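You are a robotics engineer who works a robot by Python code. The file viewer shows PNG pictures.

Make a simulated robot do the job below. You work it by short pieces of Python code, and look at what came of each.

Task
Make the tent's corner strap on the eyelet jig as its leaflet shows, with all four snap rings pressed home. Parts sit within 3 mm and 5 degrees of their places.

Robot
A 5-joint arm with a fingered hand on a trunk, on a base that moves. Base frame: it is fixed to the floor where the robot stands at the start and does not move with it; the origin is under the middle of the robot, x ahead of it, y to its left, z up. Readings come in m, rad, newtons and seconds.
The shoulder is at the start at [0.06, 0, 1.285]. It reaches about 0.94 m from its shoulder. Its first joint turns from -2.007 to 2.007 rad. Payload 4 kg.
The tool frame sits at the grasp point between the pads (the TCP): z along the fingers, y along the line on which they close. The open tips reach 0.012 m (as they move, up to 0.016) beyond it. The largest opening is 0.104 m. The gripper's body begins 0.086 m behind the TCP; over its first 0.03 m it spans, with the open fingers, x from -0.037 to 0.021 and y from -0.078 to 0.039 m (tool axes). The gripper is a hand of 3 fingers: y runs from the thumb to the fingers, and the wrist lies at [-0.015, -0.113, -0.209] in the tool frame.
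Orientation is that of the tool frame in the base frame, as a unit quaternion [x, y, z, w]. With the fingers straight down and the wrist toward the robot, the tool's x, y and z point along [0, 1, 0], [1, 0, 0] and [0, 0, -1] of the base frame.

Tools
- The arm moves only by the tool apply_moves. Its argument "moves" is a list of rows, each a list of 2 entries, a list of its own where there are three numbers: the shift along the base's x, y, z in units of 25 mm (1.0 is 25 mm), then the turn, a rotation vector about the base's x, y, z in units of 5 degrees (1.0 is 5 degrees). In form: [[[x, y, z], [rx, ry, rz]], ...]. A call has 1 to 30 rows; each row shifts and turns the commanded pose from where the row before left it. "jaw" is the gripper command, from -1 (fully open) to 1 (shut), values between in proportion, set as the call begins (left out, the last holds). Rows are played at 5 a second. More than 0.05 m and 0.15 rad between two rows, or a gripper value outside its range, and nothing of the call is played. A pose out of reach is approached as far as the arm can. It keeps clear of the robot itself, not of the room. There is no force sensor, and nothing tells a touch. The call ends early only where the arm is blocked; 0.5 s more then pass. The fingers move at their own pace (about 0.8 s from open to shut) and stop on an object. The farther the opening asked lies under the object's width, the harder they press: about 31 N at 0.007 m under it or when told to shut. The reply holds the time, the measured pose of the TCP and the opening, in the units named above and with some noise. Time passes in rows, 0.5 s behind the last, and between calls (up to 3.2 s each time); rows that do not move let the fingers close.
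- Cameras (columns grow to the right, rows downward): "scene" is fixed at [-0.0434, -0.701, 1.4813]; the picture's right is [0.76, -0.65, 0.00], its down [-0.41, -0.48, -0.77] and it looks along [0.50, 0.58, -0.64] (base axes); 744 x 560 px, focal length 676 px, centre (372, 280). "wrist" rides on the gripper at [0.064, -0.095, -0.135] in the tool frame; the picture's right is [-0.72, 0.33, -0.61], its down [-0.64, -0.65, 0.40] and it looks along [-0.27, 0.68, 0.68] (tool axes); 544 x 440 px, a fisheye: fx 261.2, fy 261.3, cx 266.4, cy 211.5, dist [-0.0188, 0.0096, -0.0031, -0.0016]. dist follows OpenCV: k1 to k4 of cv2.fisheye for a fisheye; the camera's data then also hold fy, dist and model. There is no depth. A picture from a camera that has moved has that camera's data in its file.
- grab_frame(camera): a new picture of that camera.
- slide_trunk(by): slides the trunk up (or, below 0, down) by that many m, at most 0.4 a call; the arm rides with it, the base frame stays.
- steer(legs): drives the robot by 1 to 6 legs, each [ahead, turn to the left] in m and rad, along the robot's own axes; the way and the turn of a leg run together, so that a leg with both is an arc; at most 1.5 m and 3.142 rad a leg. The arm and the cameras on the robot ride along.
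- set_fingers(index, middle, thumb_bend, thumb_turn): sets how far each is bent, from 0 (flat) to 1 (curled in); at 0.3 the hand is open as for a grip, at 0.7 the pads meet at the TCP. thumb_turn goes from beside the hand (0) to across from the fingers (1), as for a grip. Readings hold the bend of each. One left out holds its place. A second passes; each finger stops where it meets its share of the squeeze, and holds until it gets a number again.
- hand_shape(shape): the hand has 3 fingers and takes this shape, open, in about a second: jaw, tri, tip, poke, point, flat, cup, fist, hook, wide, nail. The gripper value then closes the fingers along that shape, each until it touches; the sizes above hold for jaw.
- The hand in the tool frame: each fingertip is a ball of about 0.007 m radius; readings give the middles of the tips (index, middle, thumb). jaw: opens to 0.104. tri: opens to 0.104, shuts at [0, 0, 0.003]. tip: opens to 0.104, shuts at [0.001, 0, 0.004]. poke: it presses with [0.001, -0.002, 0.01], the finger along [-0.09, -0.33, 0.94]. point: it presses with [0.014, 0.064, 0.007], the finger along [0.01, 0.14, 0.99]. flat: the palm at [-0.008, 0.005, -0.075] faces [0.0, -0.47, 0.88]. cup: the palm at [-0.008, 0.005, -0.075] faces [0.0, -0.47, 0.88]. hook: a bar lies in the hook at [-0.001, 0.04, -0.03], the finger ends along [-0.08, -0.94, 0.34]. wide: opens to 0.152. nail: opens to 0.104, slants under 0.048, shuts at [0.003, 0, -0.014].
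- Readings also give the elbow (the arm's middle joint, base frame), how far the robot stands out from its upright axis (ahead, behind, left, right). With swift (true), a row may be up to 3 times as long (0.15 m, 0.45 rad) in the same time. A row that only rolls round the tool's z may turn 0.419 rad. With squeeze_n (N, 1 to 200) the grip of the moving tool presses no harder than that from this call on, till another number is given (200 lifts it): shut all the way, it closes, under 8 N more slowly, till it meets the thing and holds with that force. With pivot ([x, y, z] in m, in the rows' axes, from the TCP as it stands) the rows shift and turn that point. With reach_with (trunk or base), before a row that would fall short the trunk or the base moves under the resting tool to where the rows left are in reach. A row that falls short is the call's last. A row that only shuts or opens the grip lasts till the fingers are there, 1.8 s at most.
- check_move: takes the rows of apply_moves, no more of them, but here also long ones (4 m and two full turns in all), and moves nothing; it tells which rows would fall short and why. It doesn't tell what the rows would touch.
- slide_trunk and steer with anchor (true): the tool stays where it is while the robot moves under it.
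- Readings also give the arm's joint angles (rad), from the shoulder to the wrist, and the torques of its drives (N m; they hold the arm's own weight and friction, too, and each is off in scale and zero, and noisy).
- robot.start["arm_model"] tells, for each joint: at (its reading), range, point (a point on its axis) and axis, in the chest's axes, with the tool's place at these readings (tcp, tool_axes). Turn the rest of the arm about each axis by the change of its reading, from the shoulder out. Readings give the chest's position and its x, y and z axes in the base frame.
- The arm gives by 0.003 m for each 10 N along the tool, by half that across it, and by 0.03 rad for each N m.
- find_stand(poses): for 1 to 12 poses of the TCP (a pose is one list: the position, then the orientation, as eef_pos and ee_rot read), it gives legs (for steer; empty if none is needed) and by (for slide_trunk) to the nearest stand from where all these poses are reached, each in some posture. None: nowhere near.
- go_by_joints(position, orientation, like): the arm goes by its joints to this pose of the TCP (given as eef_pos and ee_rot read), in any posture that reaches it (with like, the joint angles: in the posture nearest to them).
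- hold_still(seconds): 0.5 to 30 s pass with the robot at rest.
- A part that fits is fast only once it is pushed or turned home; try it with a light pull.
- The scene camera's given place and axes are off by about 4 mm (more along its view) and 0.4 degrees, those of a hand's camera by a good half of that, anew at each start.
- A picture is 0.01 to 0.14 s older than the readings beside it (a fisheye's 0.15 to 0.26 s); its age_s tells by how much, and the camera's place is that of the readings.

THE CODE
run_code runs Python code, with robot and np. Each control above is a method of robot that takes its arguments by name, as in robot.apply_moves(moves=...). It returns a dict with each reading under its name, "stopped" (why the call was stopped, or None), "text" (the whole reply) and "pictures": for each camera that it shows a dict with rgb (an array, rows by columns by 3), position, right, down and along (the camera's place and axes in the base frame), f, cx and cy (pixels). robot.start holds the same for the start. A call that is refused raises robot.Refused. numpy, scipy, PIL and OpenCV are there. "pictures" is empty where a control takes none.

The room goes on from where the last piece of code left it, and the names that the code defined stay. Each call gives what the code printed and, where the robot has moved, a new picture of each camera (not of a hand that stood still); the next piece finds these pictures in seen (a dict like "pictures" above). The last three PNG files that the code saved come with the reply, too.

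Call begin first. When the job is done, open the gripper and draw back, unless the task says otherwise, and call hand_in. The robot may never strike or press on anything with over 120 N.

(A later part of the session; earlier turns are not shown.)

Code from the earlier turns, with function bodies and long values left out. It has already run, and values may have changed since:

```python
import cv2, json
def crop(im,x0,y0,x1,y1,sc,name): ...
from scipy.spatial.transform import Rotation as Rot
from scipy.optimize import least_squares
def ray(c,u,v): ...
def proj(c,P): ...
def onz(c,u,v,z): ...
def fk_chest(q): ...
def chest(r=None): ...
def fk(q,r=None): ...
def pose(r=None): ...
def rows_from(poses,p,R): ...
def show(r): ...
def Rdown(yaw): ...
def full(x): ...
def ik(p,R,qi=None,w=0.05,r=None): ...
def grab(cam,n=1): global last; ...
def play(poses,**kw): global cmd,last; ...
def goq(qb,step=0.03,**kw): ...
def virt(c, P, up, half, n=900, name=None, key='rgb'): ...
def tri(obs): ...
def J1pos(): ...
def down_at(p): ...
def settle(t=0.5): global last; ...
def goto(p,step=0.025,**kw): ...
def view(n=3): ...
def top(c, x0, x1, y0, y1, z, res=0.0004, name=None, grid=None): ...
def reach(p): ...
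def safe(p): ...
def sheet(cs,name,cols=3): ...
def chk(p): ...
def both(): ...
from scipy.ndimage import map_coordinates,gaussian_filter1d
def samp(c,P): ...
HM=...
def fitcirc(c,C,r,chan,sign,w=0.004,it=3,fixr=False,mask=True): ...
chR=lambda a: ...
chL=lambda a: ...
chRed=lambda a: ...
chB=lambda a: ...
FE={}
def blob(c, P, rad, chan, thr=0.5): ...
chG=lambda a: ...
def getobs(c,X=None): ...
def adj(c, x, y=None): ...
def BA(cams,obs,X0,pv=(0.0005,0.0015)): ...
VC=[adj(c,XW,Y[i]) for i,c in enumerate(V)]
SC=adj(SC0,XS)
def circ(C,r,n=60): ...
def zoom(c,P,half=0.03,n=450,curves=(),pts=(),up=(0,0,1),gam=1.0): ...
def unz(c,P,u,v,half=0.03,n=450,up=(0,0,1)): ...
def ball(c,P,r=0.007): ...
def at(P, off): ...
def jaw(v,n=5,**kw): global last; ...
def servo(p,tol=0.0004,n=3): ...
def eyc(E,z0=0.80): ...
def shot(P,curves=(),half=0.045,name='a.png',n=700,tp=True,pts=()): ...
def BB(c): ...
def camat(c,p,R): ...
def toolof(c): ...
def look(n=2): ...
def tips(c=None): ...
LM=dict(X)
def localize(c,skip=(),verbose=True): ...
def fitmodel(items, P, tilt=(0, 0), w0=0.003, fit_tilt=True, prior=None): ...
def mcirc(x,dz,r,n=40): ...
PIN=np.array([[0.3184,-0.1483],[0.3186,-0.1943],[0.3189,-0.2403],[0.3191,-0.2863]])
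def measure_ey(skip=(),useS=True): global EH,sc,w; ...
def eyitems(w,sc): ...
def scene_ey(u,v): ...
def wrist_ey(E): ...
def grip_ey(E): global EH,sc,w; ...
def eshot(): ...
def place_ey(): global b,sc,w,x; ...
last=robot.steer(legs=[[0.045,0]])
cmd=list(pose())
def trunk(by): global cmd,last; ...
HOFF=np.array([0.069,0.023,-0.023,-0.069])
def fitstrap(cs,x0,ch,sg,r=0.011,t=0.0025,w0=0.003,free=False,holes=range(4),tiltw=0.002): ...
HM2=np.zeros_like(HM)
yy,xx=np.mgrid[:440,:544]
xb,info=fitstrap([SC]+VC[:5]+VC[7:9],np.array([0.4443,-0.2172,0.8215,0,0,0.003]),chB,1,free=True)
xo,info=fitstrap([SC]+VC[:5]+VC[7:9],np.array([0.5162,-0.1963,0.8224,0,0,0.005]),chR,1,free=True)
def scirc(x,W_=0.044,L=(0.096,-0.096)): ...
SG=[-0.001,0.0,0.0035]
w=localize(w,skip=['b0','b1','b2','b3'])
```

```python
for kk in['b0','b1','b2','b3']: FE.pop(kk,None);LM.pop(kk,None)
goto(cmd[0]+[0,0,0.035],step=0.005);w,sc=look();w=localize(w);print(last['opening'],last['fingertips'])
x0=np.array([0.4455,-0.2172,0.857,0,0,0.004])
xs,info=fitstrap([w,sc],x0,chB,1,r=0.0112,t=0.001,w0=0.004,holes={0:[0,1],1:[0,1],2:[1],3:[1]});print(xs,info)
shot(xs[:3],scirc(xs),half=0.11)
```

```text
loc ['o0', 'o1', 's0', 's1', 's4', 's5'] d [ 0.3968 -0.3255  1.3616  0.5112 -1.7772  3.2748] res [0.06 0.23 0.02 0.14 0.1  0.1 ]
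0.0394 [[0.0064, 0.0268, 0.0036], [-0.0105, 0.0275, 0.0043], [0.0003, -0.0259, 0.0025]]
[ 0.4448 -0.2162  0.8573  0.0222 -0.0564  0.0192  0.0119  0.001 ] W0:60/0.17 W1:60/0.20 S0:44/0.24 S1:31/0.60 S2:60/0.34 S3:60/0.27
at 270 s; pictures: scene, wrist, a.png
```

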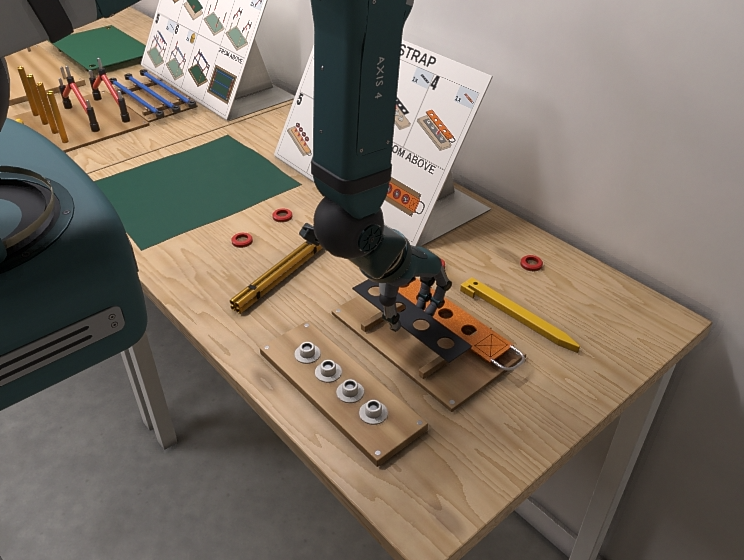

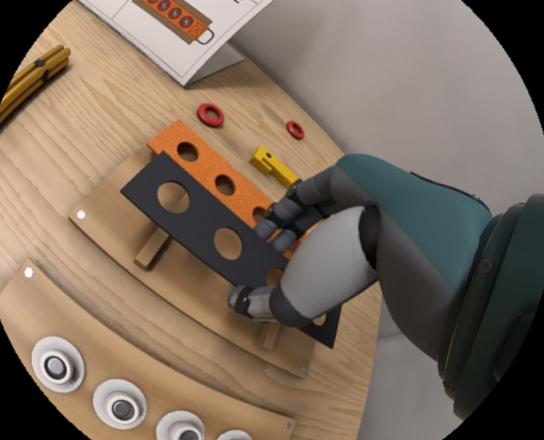

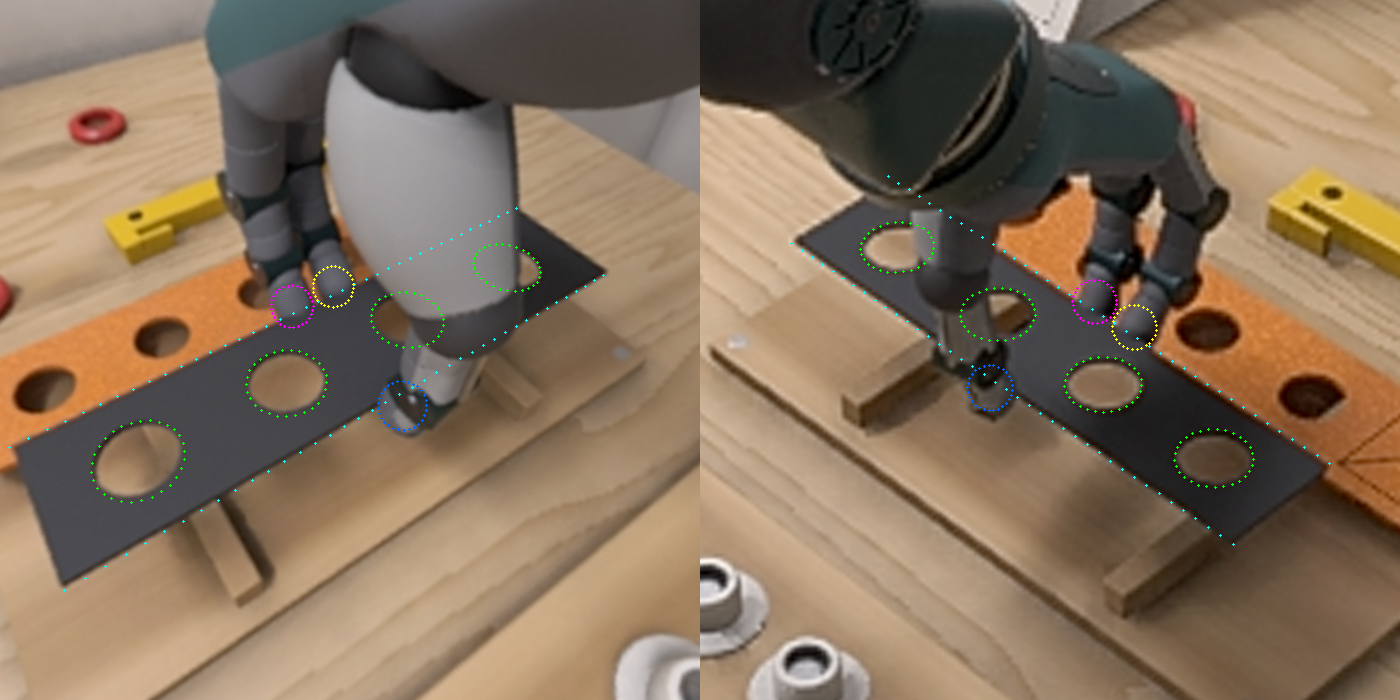

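```python
def fitstrap2(cs,x0,ch,sg,r=0.011,t=0.0015,Wd_=0.044,L=(0.096,-0.096),w0=0.003,holes={0:[0,1],1:[0,1],2:[1],3:[1]},ends=(0,1)):
    # ch*sg rises from the background into the strap
    x=np.r_[x0[:6],0,0];an=np.linspace(0,2*np.pi,60,endpoint=False);U=np.stack([np.cos(an),np.sin(an),0*an],-1)
    prim=[]
    for h in holes:
        for ci in holes[h]: prim.append((ci,'h%d'%h,U*r+[0,HOFF[h],0],U))
    g=np.linspace(L[0]-0.004,L[1]+0.004,70);ge=np.linspace(-Wd_/2+0.004,Wd_/2-0.004,15)
    for ci in range(len(cs)):
        for s_ in(-1,1): prim.append((ci,'e%+d'%s_,np.array([[s_*Wd_/2,y,0] for y in g]),np.tile([-s_,0,0.],(len(g),1))))
    for ww in [w0,0.0025,0.002,0.0016]:
        Rm=Rot.from_rotvec(x[3:6]).as_matrix();obs=[]
        for ci,nm,P0,N in prim:
            c=cs[ci];ds=np.arange(-ww,ww+1e-9,0.00005);Q=x[:3]+(P0[:,None,:]+N[:,None,:]*(ds-0.0003)[None,:,None])@Rm.T
            gg=sg*gaussian_filter1d(ch(samp(c,Q)),7,axis=1,order=1,mode='nearest');j=gg.argmax(1);wt=gg.max(1)
            ok=(j>1)&(j<len(ds)-2)&(wt>0.4*np.percentile(wt,80))&(wt>0)
            E=Q[np.arange(len(P0)),j];uv=proj(c,E);H,Wd=c['rgb'].shape[:2];ok&=(uv.min(1)>2)&(uv[:,0]<Wd-3)&(uv[:,1]<H-3)
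            if c.get('model')=='fisheye': ok&=HM2[np.clip(uv[:,1].astype(int),0,H-1),np.clip(uv[:,0].astype(int),0,Wd-1)]==0
            if ok.sum()<12: continue
            d=E[ok]-c['position'];obs.append((c['position'],d/np.linalg.norm(d,axis=1)[:,None],nm,ci))
        def f(x,det=False):
            Rm=Rot.from_rotvec(x[3:6]).as_matrix();res=[]
            for o,d,nm,ci in obs:
                ol=Rm.T@(o-x[:3]);dl=d@Rm;rr=[]
                for s_ in(-.5,.5):
                    q=ol+dl*((s_*t-ol[2])/dl[:,2])[:,None]
                    rr.append(np.hypot(q[:,0],q[:,1]-HOFF[int(nm[1])])-r-x[6] if nm[0]=='h' else Wd_/2-x[7]-int(nm[1:])*q[:,0])
                res.append(np.maximum(*rr))
            if det: return res
            return np.r_[np.concatenate(res),(x[3:6]-x0[3:6])*0.002,(x[:3]-x0[:3])*0.02,x[6:]*0.3]
        x=least_squares(f,x,loss='cauchy',f_scale=0.00025,x_scale=[.001]*3+[.02]*3+[.001]*2).x
    info=' '.join('%s%s:%d/%.2f'%('WS'[cs[o[3]].get('model')!='fisheye'],o[2],len(r_),np.median(np.abs(r_))*1000) for o,r_ in zip(obs,f(x,True)))+' bias %s'%(x[6:]*1000)
    return np.r_[x[:6],r,t],info
def holes_of(x): return x[:3]+np.array([[0,h,0] for h in HOFF])@Rot.from_rotvec(x[3:6]).as_matrix().T
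def inhand(x):
    p,R=toolof(w);return R.T@(x[:3]-p),R.T@Rot.from_rotvec(x[3:6]).as_matrix()
def fromhand(h):
    p,R=toolof(w);return np.r_[p+R@h[0],Rot.from_matrix(R@h[1]).as_rotvec()]
xs,info=fitstrap2([w,sc],xs,chL,-1);print(xs,info);SH=inhand(xs)
CJ=PIN.mean(0)
goto(at([*CJ,0.857],SH[0]),step=0.012);goto(at([*CJ,0.838],SH[0]),step=0.005)
def measure_strap(ch,sg,**kw):
    global w,sc,xs,SH
    w,sc=look();w=localize(w)
    xs,info=fitstrap2([w,sc],fromhand(SH),ch,sg,**kw);SH=inhand(xs);print(xs,info);Hh=holes_of(xs)
    print('err',np.round((Hh[:,:2]-PIN)*1000,1).tolist(),'z',Hh[:,2],'hand',SH[0],last['opening'])
    shot(xs[:3],scirc(xs,kw.get('Wd_',0.044),kw.get('L',(0.096,-0.096))),half=0.11,tp=False)
measure_strap(chL,-1)
```

```text
[ 0.4453 -0.2164  0.857   0.0154  0.0126  0.0118  0.011   0.0015] Wh0:56/0.08 Sh0:41/0.18 Wh1:60/0.08 Sh1:25/0.45 Sh2:60/0.15 Sh3:58/0.16 We-1:44/0.06 We+1:32/0.08 Se-1:50/0.11 Se+1:43/0.10 bias [ 0.0977 -0.343 ]
loc ['o0', 'o1', 'o2', 's0', 's2', 's3', 's4'] d [-0.7685 -0.5282  0.9311  0.0249 -1.4184 -1.2565] res [0.17 0.24 0.25 0.06 0.2  0.15 0.16]
[ 0.3173 -0.2178  0.8389  0.0168 -0.0188 -0.0248  0.011   0.0015] Wh0:40/0.08 Sh0:24/0.61 Wh1:36/0.11 Sh1:40/0.22 Sh2:39/0.18 Sh3:34/0.30 We-1:45/0.10 We+1:32/0.05 Se-1:37/0.27 Se+1:42/0.05 bias [-0.1599  0.0013]
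err [[0.6, -0.5], [-0.7, -0.5], [-2.2, -0.5], [-3.5, -0.4]] z [0.8401 0.8393 0.8385 0.8377] hand [0.0005 0.0005 0.0042] 0.0385
at 274 s; pictures: scene, wrist, a.png
```

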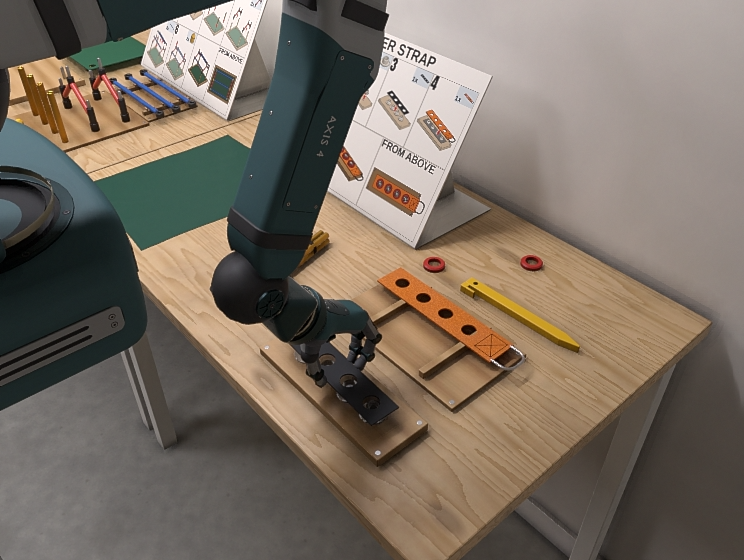

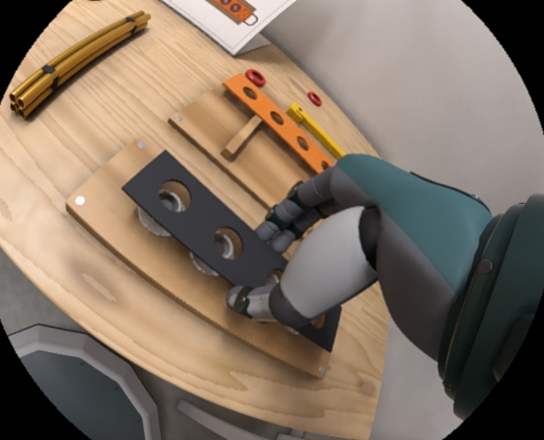

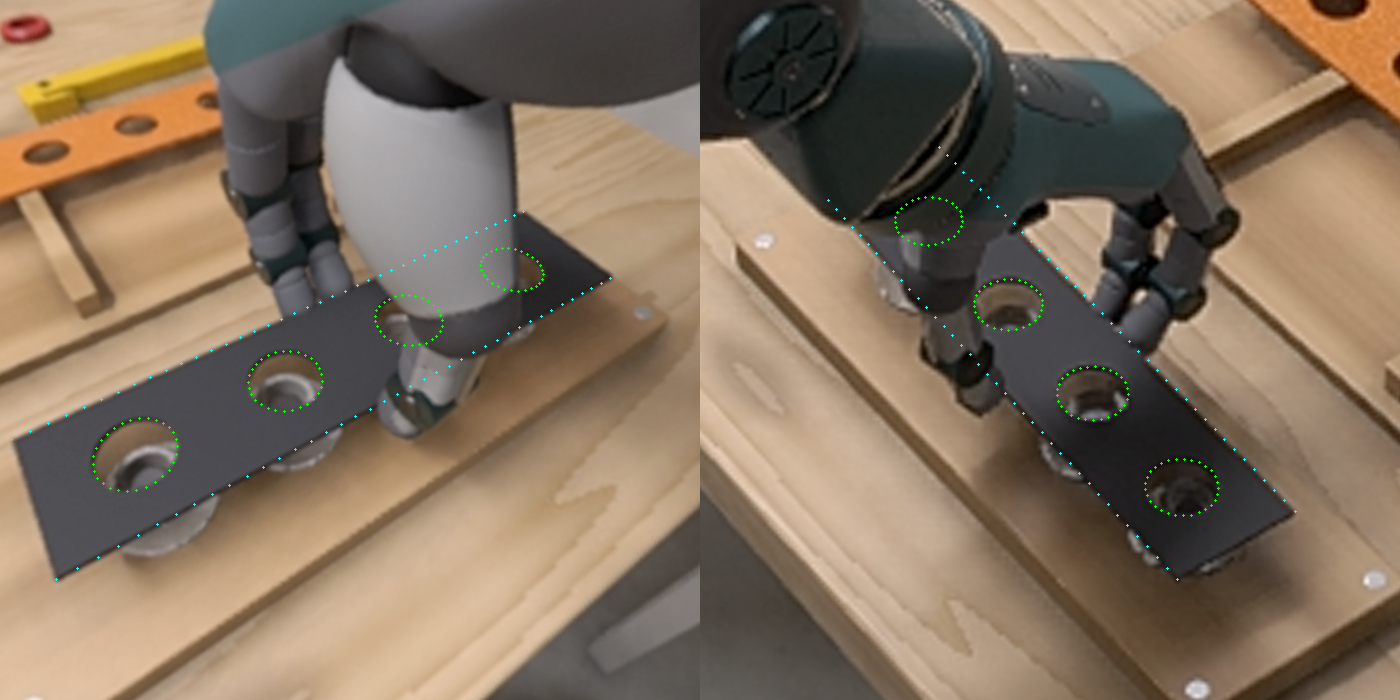

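```python
print(last['fingertips'],last['bend']);settle(2);measure_strap(chL,-1);print(last['fingertips'],last['bend'])
```

```text
[[0.0052, 0.0266, 0.004], [-0.0099, 0.0268, 0.0041], [0.0007, -0.0267, 0.0027]] [0.55, 0.55, 0.56, 1.0]
loc ['o0', 'o1', 'o2', 's0', 's2', 's3', 's4'] d [-0.7582 -0.5586  0.9306  0.2884 -1.1095 -1.2117] res [0.16 0.13 0.3  0.07 0.23 0.15 0.2 ]
[ 0.3176 -0.2178  0.8386  0.0108 -0.0195  0.0035  0.011   0.0015] Wh0:48/0.10 Sh0:17/0.44 Wh1:38/0.09 Sh1:45/0.27 Sh2:37/0.27 Sh3:30/0.27 We-1:39/0.08 We+1:32/0.09 Se-1:42/0.15 Se+1:44/0.10 bias [-0.1391  0.0273]
err [[-1.1, -0.5], [-1.1, -0.5], [-1.3, -0.5], [-1.3, -0.5]] z [0.8394 0.8389 0.8384 0.8379] hand [0.0005 0.0007 0.0045] 0.0376
[[0.0069, 0.0275, 0.0037], [-0.0095, 0.0286, 0.0038], [0.0003, -0.0271, 0.0033]] [0.54, 0.54, 0.56, 1.0]
at 277 s; pictures: scene, wrist, a.png
```

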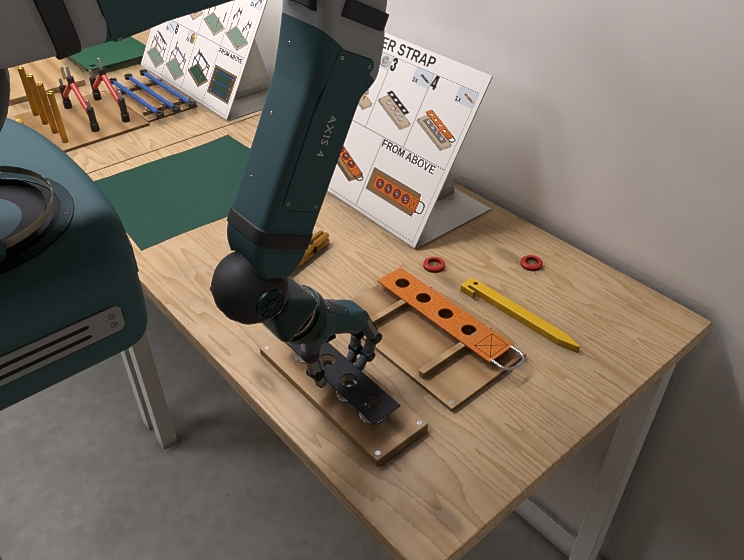

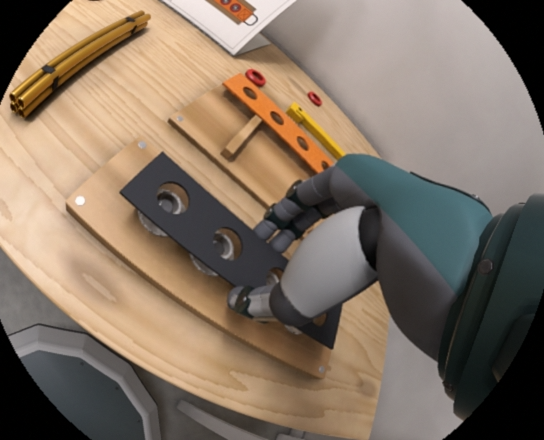

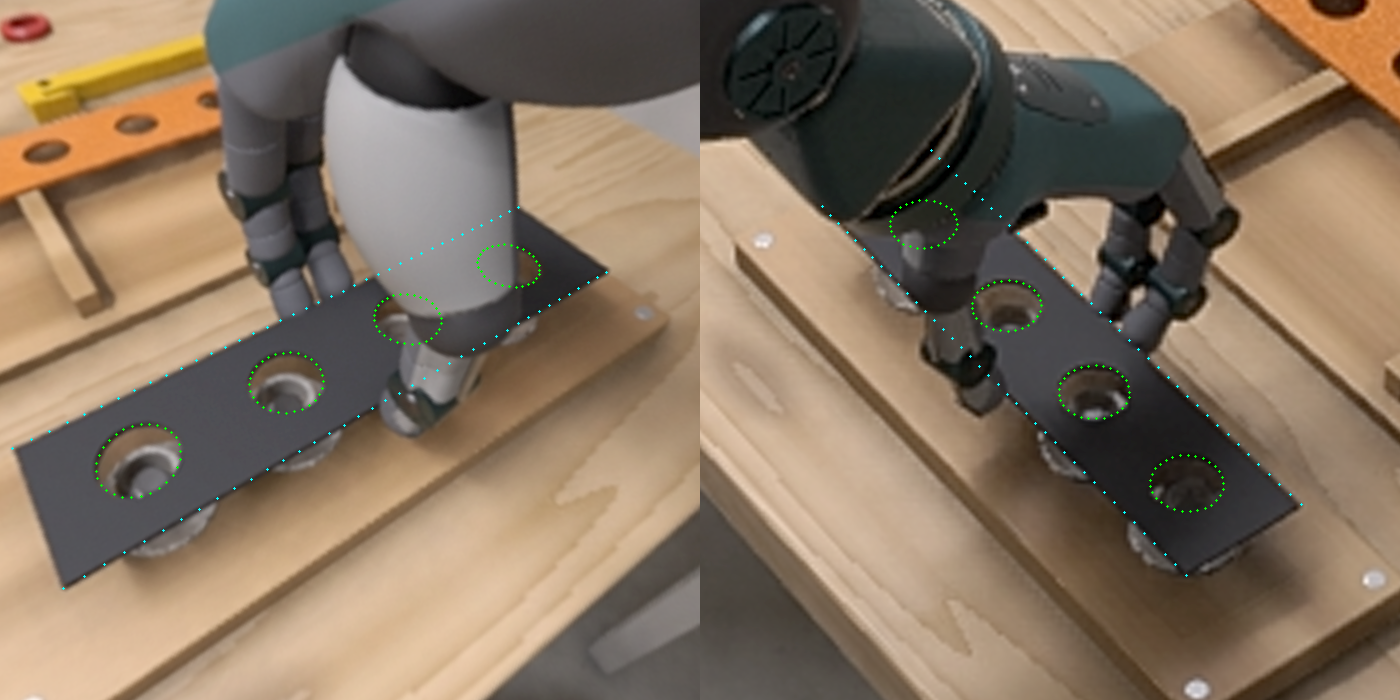

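```python
def align_strap(ch,sg,zh,tgt=PIN,n=5,tol=0.0008,**kw):
    for i in range(n):
        Hh=holes_of(xs);e=(tgt-Hh[:,:2]).mean(0)
        goto(cmd[0]+[*(0.9*e),zh-Hh[:,2].min()],step=0.003);measure_strap(ch,sg,**kw)
        Hh=holes_of(xs);E_=np.linalg.norm(Hh[:,:2]-tgt,axis=1)
        if E_.max()<tol: return True
    return False
if align_strap(chL,-1,0.8325):
    goto(cmd[0]+[0,0,-0.007],step=0.002);measure_strap(chL,-1);show(last)
```

```text
loc ['o0', 'o1', 'o2', 's0', 's2', 's3', 's4'] d [-0.5731 -0.6047  1.193   0.2317 -1.3773 -2.6734] res [0.11 0.16 0.23 0.05 0.27 0.17 0.13]
[ 0.3198 -0.217   0.8313  0.0156 -0.1584  0.0059  0.011   0.0015] Wh0:35/0.28 Sh0:20/0.61 Wh1:33/0.13 Sh1:29/0.19 Sh2:40/0.12 Sh3:31/0.17 We-1:38/0.08 We+1:31/0.11 Se-1:32/0.21 Se+1:43/0.10 bias [-1.0074  0.9761]
err [[0.9, 0.3], [1.1, 0.3], [1.1, 0.3], [1.2, 0.3]] z [0.8323 0.8317 0.831  0.8303] hand [0.001  0.0017 0.0067] 0.0376
loc ['o0', 'o1', 'o2', 's0', 's2', 's3', 's4'] d [-1.0987 -0.5052  0.9682  0.0842 -1.1727 -1.9223] res [0.11 0.2  0.33 0.04 0.42 0.21 0.15]
[ 0.3176 -0.2176  0.8351  0.0002 -0.0423 -0.0025  0.011   0.0015] Wh0:42/0.15 Sh0:21/0.38 Wh1:42/0.18 Sh1:26/0.30 Sh2:30/0.39 Sh3:31/0.23 We-1:30/0.11 We+1:31/0.12 Se-1:34/0.22 Se+1:44/0.10 bias [-0.244   0.2028]
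err [[-0.6, -0.3], [-1.0, -0.3], [-1.4, -0.3], [-1.7, -0.3]] z [0.8352 0.8351 0.8351 0.8351] hand [0.0005 0.001  0.0048] 0.0376
loc ['o0', 'o1', 'o2', 's0', 's2', 's3', 's4'] d [-1.3164  0.0373  0.4532  0.4455 -1.0582 -1.9298] res [0.06 0.29 0.26 0.02 0.4  0.24 0.12]
[ 0.3188 -0.217   0.8306  0.0154 -0.1363  0.0069  0.011   0.0015] Wh0:38/0.15 Sh0:24/0.61 Wh1:54/0.08 Sh1:41/0.16 Sh2:60/0.12 Sh3:42/0.14 We-1:35/0.13 We+1:30/0.07 Se-1:32/0.25 Se+1:44/0.09 bias [-1.0892  0.896 ]
err [[-0.1, 0.2], [0.1, 0.2], [0.1, 0.3], [0.3, 0.3]] z [0.8316 0.8309 0.8302 0.8295] hand [0.0003 0.0014 0.0063] 0.0376
loc ['o0', 'o1', 'o2', 's0', 's2', 's3', 's4'] d [-1.2704  0.218   0.5985  0.6505 -1.2536 -1.5396] res [0.24 0.17 0.15 0.09 0.42 0.17 0.19]
[ 0.3172 -0.2171  0.8257 -0.0003 -0.4789  0.0043  0.011   0.0015] Wh0:39/0.22 Sh0:25/1.87 Wh1:41/0.22 Sh1:38/0.42 Sh2:35/0.30 Sh3:43/0.39 We-1:41/0.81 We+1:25/0.46 Se-1:37/0.81 Se+1:28/0.19 bias [0.5175 0.6603]
err [[-1.5, 0.2], [-1.5, 0.2], [-1.6, 0.2], [-1.6, 0.2]] z [0.8256 0.8257 0.8257 0.8258] hand [-0.     -0.0003  0.0043] 0.038
t 282.9 stop None pos [0.3175, -0.2179, 0.8296] rot [0.708, 0.707, 0.001, 0.002] open 0.038 q [0.0, 1.316, 0.0, 2.306, 0.0, -1.127, 0.0] tq [-0.1, -15.13, 0.47, 2.31, -0.09, -0.76, 0.08] chest [-0.0635, -0.2307, 1.3218]
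at 283 s; pictures: scene, wrist, a.png
```

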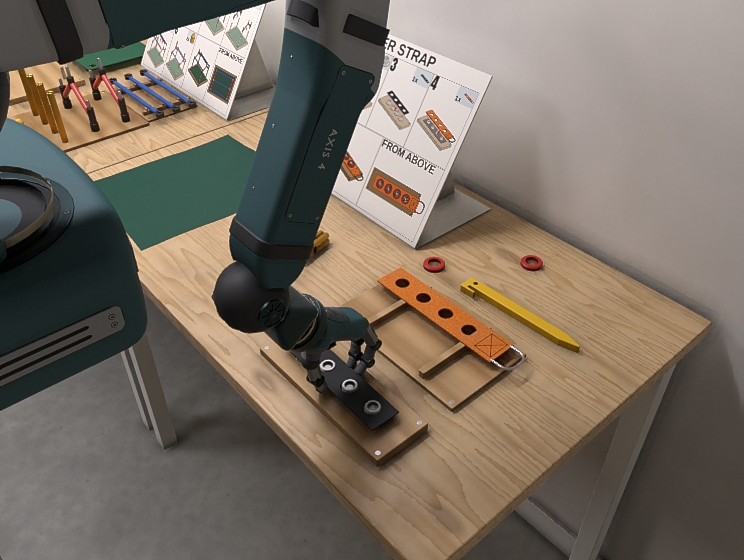

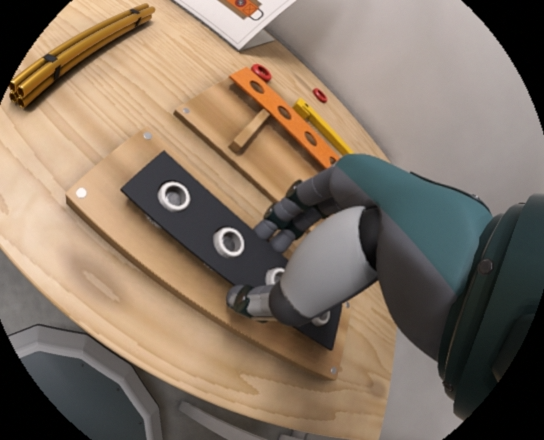

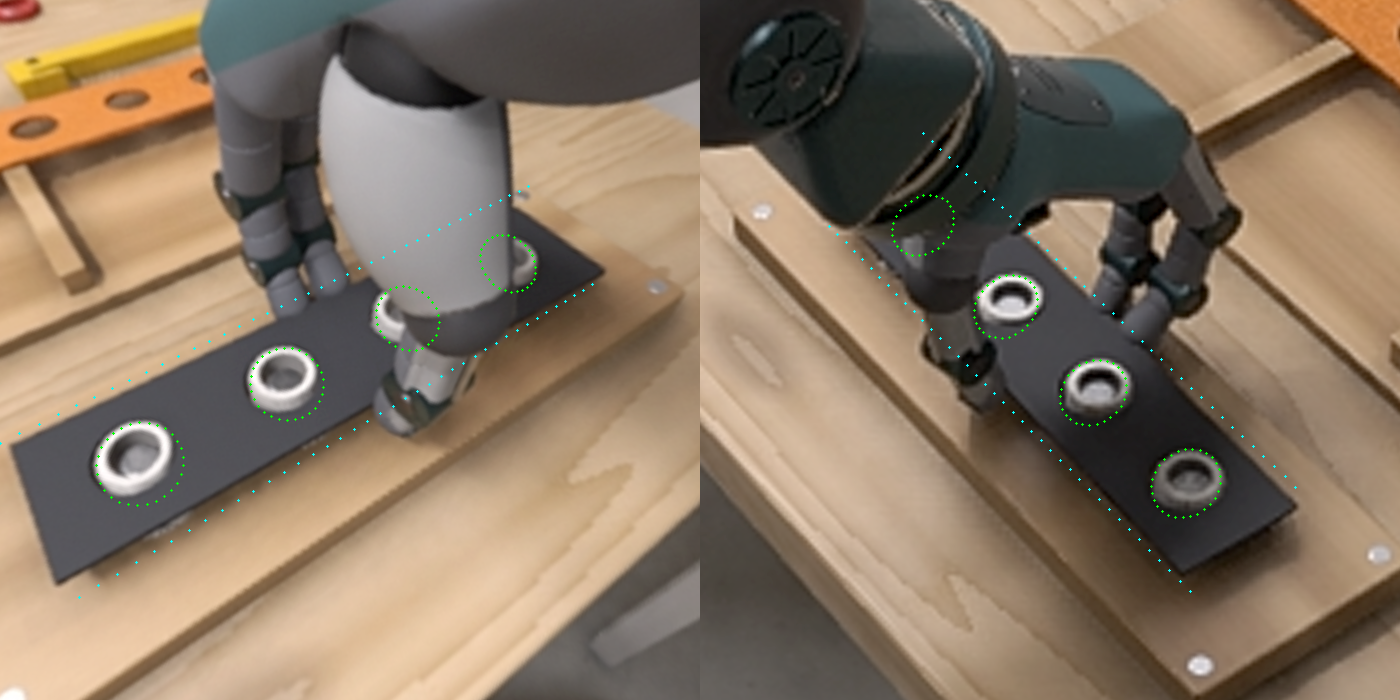

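```python
goto(cmd[0]+[0.0003,0,-0.004],step=0.002);settle();show(last)
jaw(-0.15,6);goto(cmd[0]+[0,0,0.045],step=0.008)
w,sc=look();w=localize(w)
xf=np.array([*CJ,0.8163,0,0,0.005,0.011,0.0015]);shot(xf[:3],scirc(xf),half=0.11,tp=False)
```

```text
t 284.4 stop None pos [0.3187, -0.2179, 0.8261] rot [0.708, 0.706, 0.001, 0.001] open 0.0387 q [0.002, 1.328, 0.0, 2.293, 0.0, -1.127, 0.0] tq [-0.08, -15.04, 0.35, 2.22, -0.06, -0.81, 0.11] chest [-0.0636, -0.2307, 1.3218]
loc ['o0', 'o1', 'o2', 's0', 's2', 's3', 's4'] d [-0.7826  0.0107  1.6542  1.0417 -2.0339 -1.4763] res [0.12 0.06 0.15 0.07 0.13 0.16 0.13]
at 289 s; pictures: scene, wrist, a.png
```

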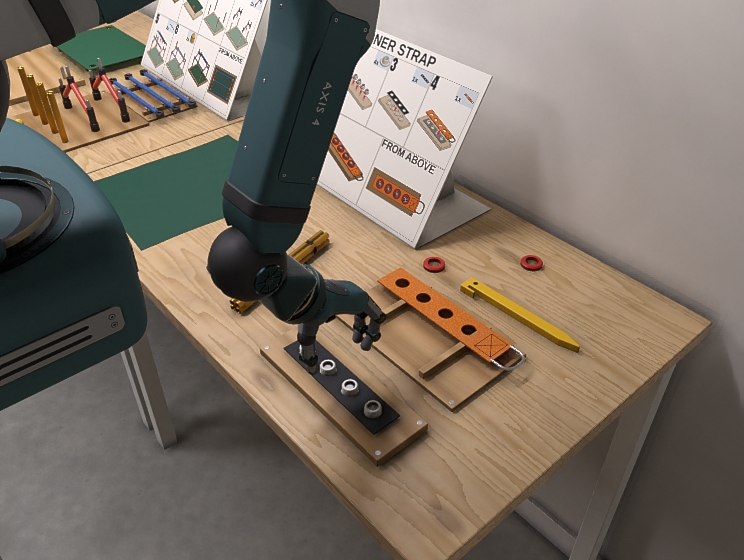

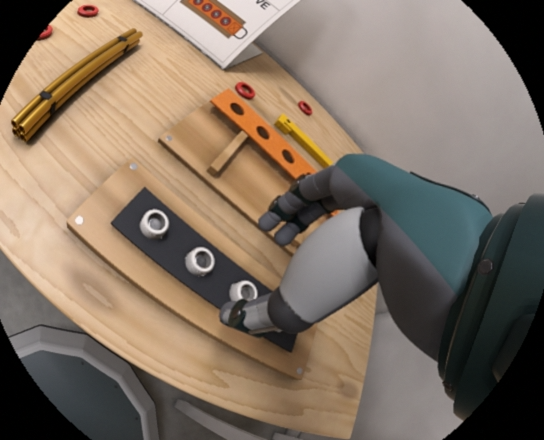

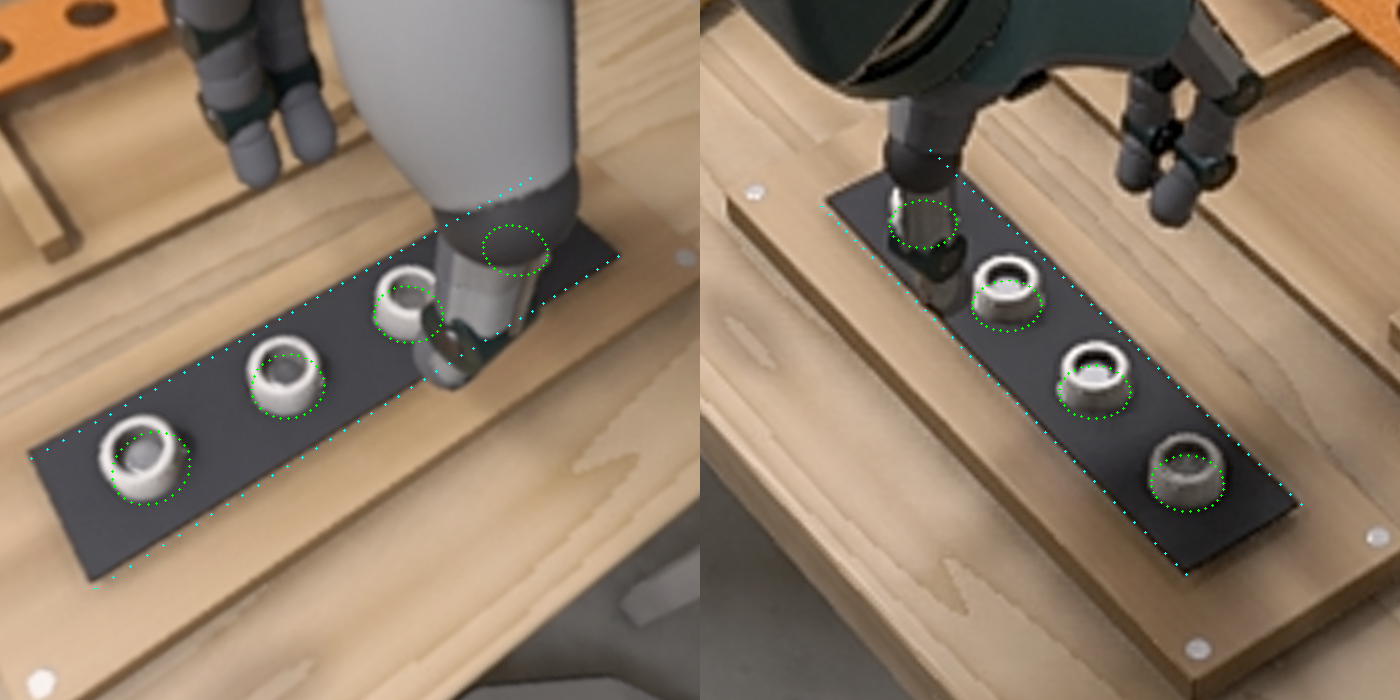

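```python
goto([0.40,-0.33,0.88]);w,sc=look(4);w=localize(w)
x_,info=fitstrap2([w,sc],xf,chL,-1,holes={});print(x_,info,holes_of(x_))
for P in PIN:
    x,info=fitmodel(eyitems(w,sc)[:2],[*P,0.8293],w0=0.002,fit_tilt=False);print(x[:3],(x[:2]-P)*1000,info)
shot(xf[:3],scirc(xf),half=0.11,tp=False)
```

```text
loc ['o0', 'o1', 'o2', 'o3', 's2', 's5'] d [-1.5417 -0.9702  2.2002  0.6031  1.1094 -0.037 ] res [0.14 0.01 0.07 0.14 0.06 0.07]
[ 0.3189 -0.2173  0.8185  0.0061 -0.0111 -0.0057  0.011   0.0015] We-1:45/0.07 We+1:55/0.05 Se-1:70/0.05 Se+1:70/0.09 bias [ 0.     -0.0477] [[ 0.3193 -0.1483  0.8189]
 [ 0.3191 -0.1943  0.8186]
 [ 0.3188 -0.2403  0.8183]
 [ 0.3185 -0.2863  0.818 ]]
numpy/_core/fromnumeric.py:3860: RuntimeWarning: Mean of empty slice.
  return _methods._mean(a, axis=axis, dtype=dtype,
numpy/_core/_methods.py:144: RuntimeWarning: invalid value encountered in scalar divide
  ret = ret.dtype.type(ret / rcount)
[ 0.3216 -0.1444  0.825 ] [3.1932 3.9245] [(0, np.float64(nan), np.float64(nan)), (54, np.float64(-0.01), np.float64(0.15))]
[ 0.3188 -0.1946  0.8299] [ 0.2377 -0.3486] [(72, np.float64(-0.05), np.float64(0.1)), (53, np.float64(-0.05), np.float64(0.1))]
[ 0.3189 -0.2406  0.8294] [ 0.0182 -0.3259] [(72, np.float64(-0.0), np.float64(0.06)), (54, np.float64(-0.05), np.float64(0.15))]
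[ 0.3183 -0.2864  0.8292] [-0.781  -0.1199] [(72, np.float64(-0.0), np.float64(0.1)), (52, np.float64(-0.05), np.float64(0.16))]
at 291 s; pictures: scene, wrist, a.png
```

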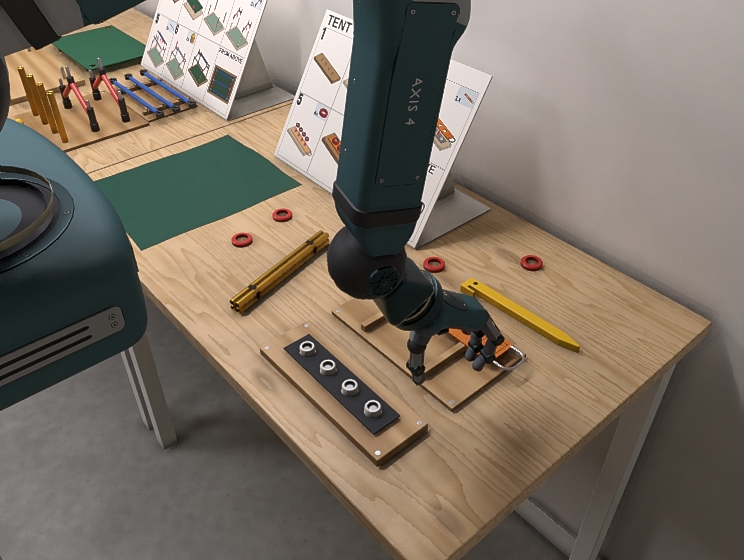

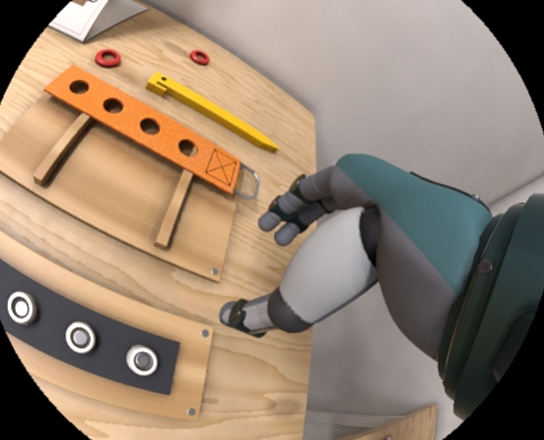

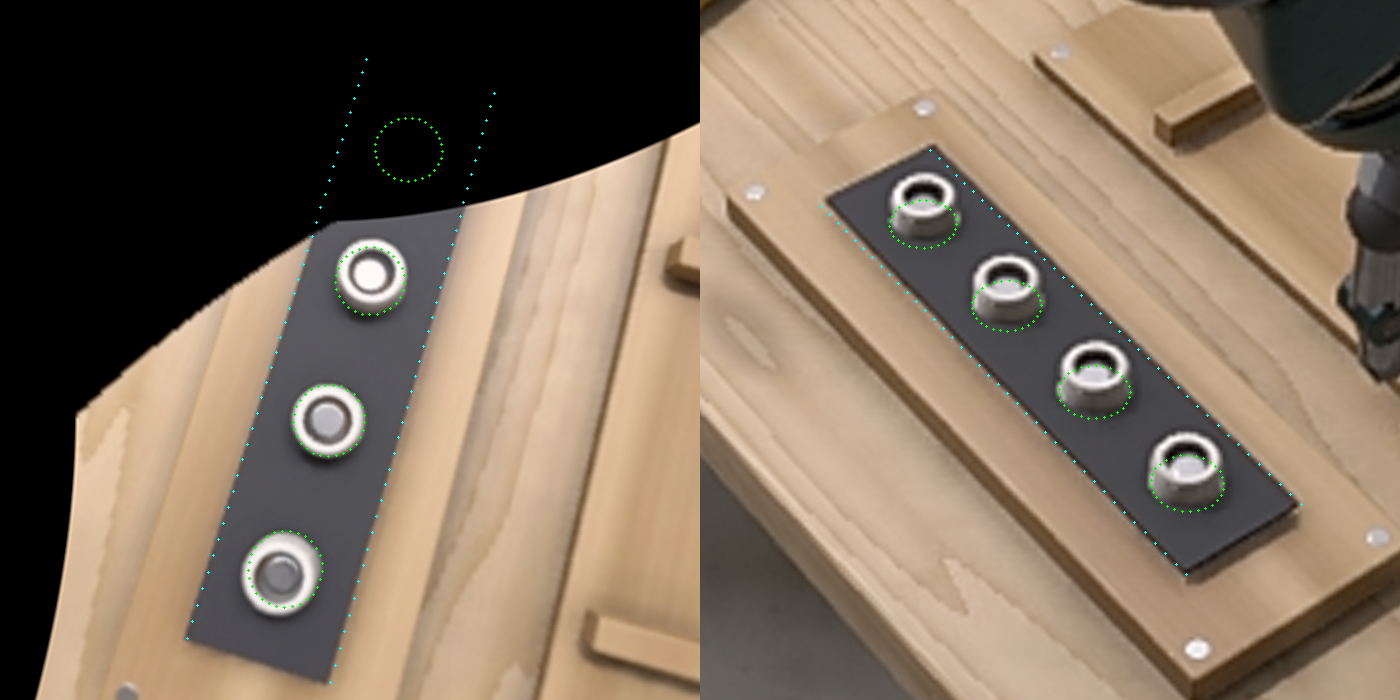

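```python
OK_=dict(r=0.0109,t=0.0025,Wd_=0.05,L=(0.1,-0.133))
chO=lambda a:(a[...,0]-a[...,2])/(a.mean(-1)+15)*100
x_,info=fitstrap2([w,SC],np.r_[0.5162,-0.1963,0.8224,0,0,0.007],chO,1,holes={0:[0,1],1:[0,1],2:[0,1],3:[0,1]},**OK_);print(x_,info);xo=x_
jaw(-0.2,3);goto(at([0.5162,-0.198,0.875],SG));goto(at([0.5162,-0.198,0.84],SG),step=0.01)
w,sc=look();w=localize(w);print(last['opening'],last['fingertips'])
shot(xo[:3],scirc(xo,0.05,(0.1,-0.133)),half=0.08)
```

```text
[ 0.5158 -0.1957  0.8207  0.014  -0.2798  0.0149  0.0109  0.0025] Wh0:43/0.27 Sh0:37/0.59 Wh1:40/0.30 Sh1:46/0.47 Wh2:28/0.31 Sh2:43/0.43 Wh3:28/0.70 Sh3:44/0.52 We-1:61/0.12 We+1:70/0.07 Se-1:59/0.07 Se+1:69/0.17 bias [-0.8243  2.1847]
loc ['o0', 'o1', 's4'] d [-0.1921  0.4651  0.9922  0.4841  0.4757 -0.9504] res [0.08 0.05 0.08]
0.0625 [[0.0059, 0.0374, 0.0042], [-0.0114, 0.0384, 0.0028], [0.0003, -0.0392, 0.0037]]
at 296 s; pictures: scene, wrist, a.png
```

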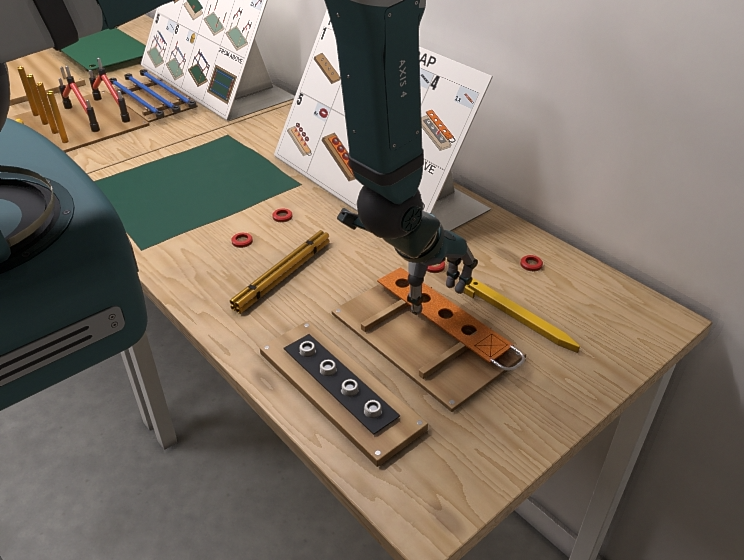

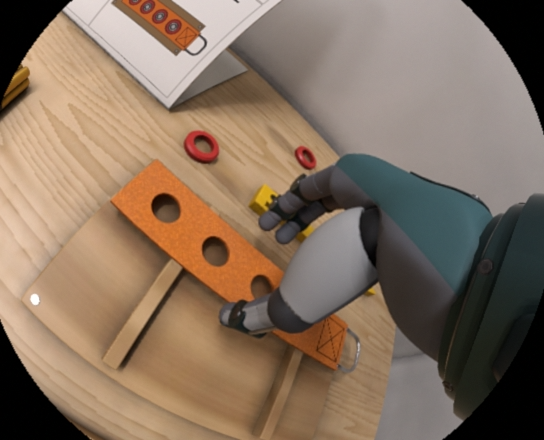

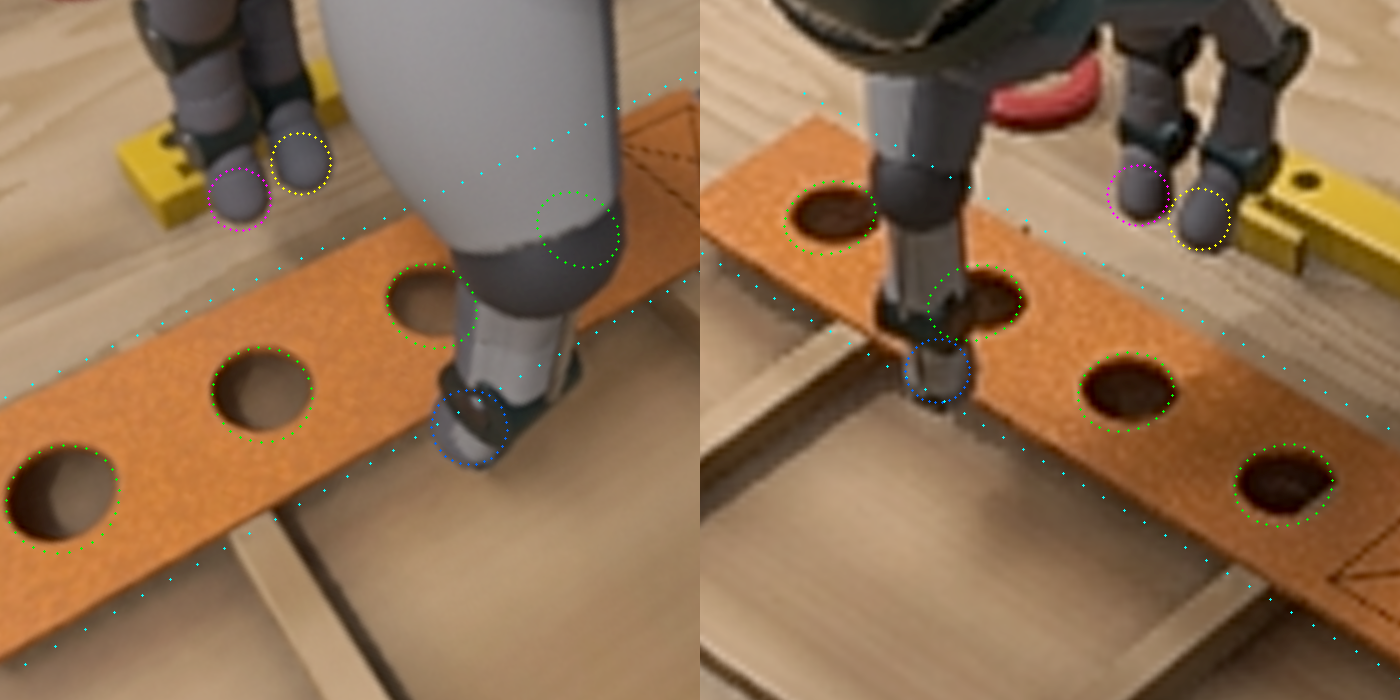

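```python
import inspect
def rob(r,s=0.00025): return np.sign(r)*s*np.sqrt(np.log1p((r/s)**2))
def fitstrap2(cs,x0,ch,sg,r=0.011,t=0.0015,Wd_=0.044,L=(0.096,-0.096),w0=0.003,holes={0:[0,1],1:[0,1],2:[1],3:[1]}):
    x=np.r_[x0[:6],0,0];an=np.linspace(0,2*np.pi,60,endpoint=False);U=np.stack([np.cos(an),np.sin(an),0*an],-1)
    prim=[]
    for h in holes:
        for ci in holes[h]: prim.append((ci,'h%d'%h,U*r+[0,HOFF[h],0],U))
    g=np.linspace(L[0]-0.004,L[1]+0.004,70);ge=np.linspace(-Wd_/2+0.004,Wd_/2-0.004,25)
    for ci in range(len(cs)):
        for s_ in(-1,1): prim.append((ci,'e%+d'%s_,np.array([[s_*Wd_/2,y,0] for y in g]),np.tile([-s_,0,0.],(len(g),1))))
    for ww in [w0,0.0025,0.002,0.0016]:
        Rm=Rot.from_rotvec(x[3:6]).as_matrix();obs=[]
        for ci,nm,P0,N in prim:
            c=cs[ci];ds=np.arange(-ww,ww+1e-9,0.00005);Q=x[:3]+(P0[:,None,:]+N[:,None,:]*(ds-0.0003)[None,:,None])@Rm.T
            gg=sg*gaussian_filter1d(ch(samp(c,Q)),7,axis=1,order=1,mode='nearest');j=gg.argmax(1);wt=gg.max(1)
            ok=(j>1)&(j<len(ds)-2)&(wt>0.4*np.percentile(wt,80))&(wt>0)
            E=Q[np.arange(len(P0)),j];uv=proj(c,E);H,Wd=c['rgb'].shape[:2];ok&=(uv.min(1)>2)&(uv[:,0]<Wd-3)&(uv[:,1]<H-3)
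            if c.get('model')=='fisheye': ok&=HM2[np.clip(uv[:,1].astype(int),0,H-1),np.clip(uv[:,0].astype(int),0,Wd-1)]==0
            if ok.sum()<12: continue
            d=E[ok]-c['position'];obs.append((c['position'],d/np.linalg.norm(d,axis=1)[:,None],nm,ci))
        def f(x,det=False):
            Rm=Rot.from_rotvec(x[3:6]).as_matrix();res=[]
            for o,d,nm,ci in obs:
                ol=Rm.T@(o-x[:3]);dl=d@Rm;rr=[]
                for s_ in(-.5,.5):
                    q=ol+dl*((s_*t-ol[2])/dl[:,2])[:,None]
                    rr.append(np.hypot(q[:,0],q[:,1]-HOFF[int(nm[1])])-r-x[6] if nm[0]=='h' else Wd_/2-x[7]-int(nm[1:])*q[:,0])
                res.append(np.maximum(*rr))
            if det: return res
            return np.r_[rob(np.concatenate(res)),(x[3:6]-[x0[3],0,x0[5]])*[0.002,0.03,0.002],(x[:3]-x0[:3])*[0.02,0.02,0.3],x[6:]*3]
        x=least_squares(f,x,x_scale=[.001]*3+[.02]*3+[.001]*2).x
    info=' '.join('%s%s:%d/%.2f'%('WS'[cs[o[3]].get('model')!='fisheye'],o[2],len(r_),np.median(np.abs(r_))*1000) for o,r_ in zip(obs,f(x,True)))+' bias %s'%(x[6:]*1000)
    return np.r_[x[:6],r,t],info
xo,info=fitstrap2([w,sc],np.r_[0.5162,-0.1963,0.8224,0,0,0.007],chR,1,**OK_);print(xo,info)
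goto(at([0.5162,-0.198,0.8216],SG),step=0.005);settle()
jaw(1,8,squeeze_n=14);print(last['opening'],last['fingertips'],last['bend'])
for kk in['o0','o1','o2','o3']: FE.pop(kk,None);LM.pop(kk,None)
goto(cmd[0]+[0,0,0.012],step=0.003)
w,sc=look();w=localize(w)
xs,info=fitstrap2([w,sc],xo[:6]+[0,0,0.012,0,0,0.02],chR,1,w0=0.005,**OK_);print(xs,info);SH=inhand(xs);print(SH[0],last['opening'])
shot(xs[:3],scirc(xs,0.05,(0.1,-0.133)),half=0.14,tp=False)
```

```text
[ 0.5163 -0.1962  0.8219  0.0095  0.0001  0.0084  0.0109  0.0025] Wh0:60/0.19 Sh0:48/0.31 Wh1:60/0.25 Sh1:32/0.30 Sh2:59/0.28 Sh3:60/0.22 We-1:57/0.09 We+1:45/0.14 Se-1:65/0.16 Se+1:61/0.31 bias [0.2705 0.3104]
0.0437 [[0.0063, 0.0286, 0.0039], [-0.0108, 0.029, 0.0046], [-0.0006, -0.0322, 0.0029]] [0.54, 0.54, 0.53, 1.0]
loc ['s4'] d [-0.0275  0.0471  0.0124  0.0161  0.0131 -0.0141] res [0.]
[ 0.515  -0.1959  0.833   0.0348  0.0084  0.026   0.0109  0.0025] Wh0:60/0.09 Sh0:55/0.47 Wh1:60/0.14 Sh1:27/0.32 Sh2:56/0.42 Sh3:60/0.29 We-1:55/0.18 We+1:42/0.19 Se-1:61/0.35 Se+1:44/0.18 bias [0.2998 0.241 ]
[ 0.0011 -0.0011  0.0041] 0.0439
at 302 s; pictures: scene, wrist, a.png
```

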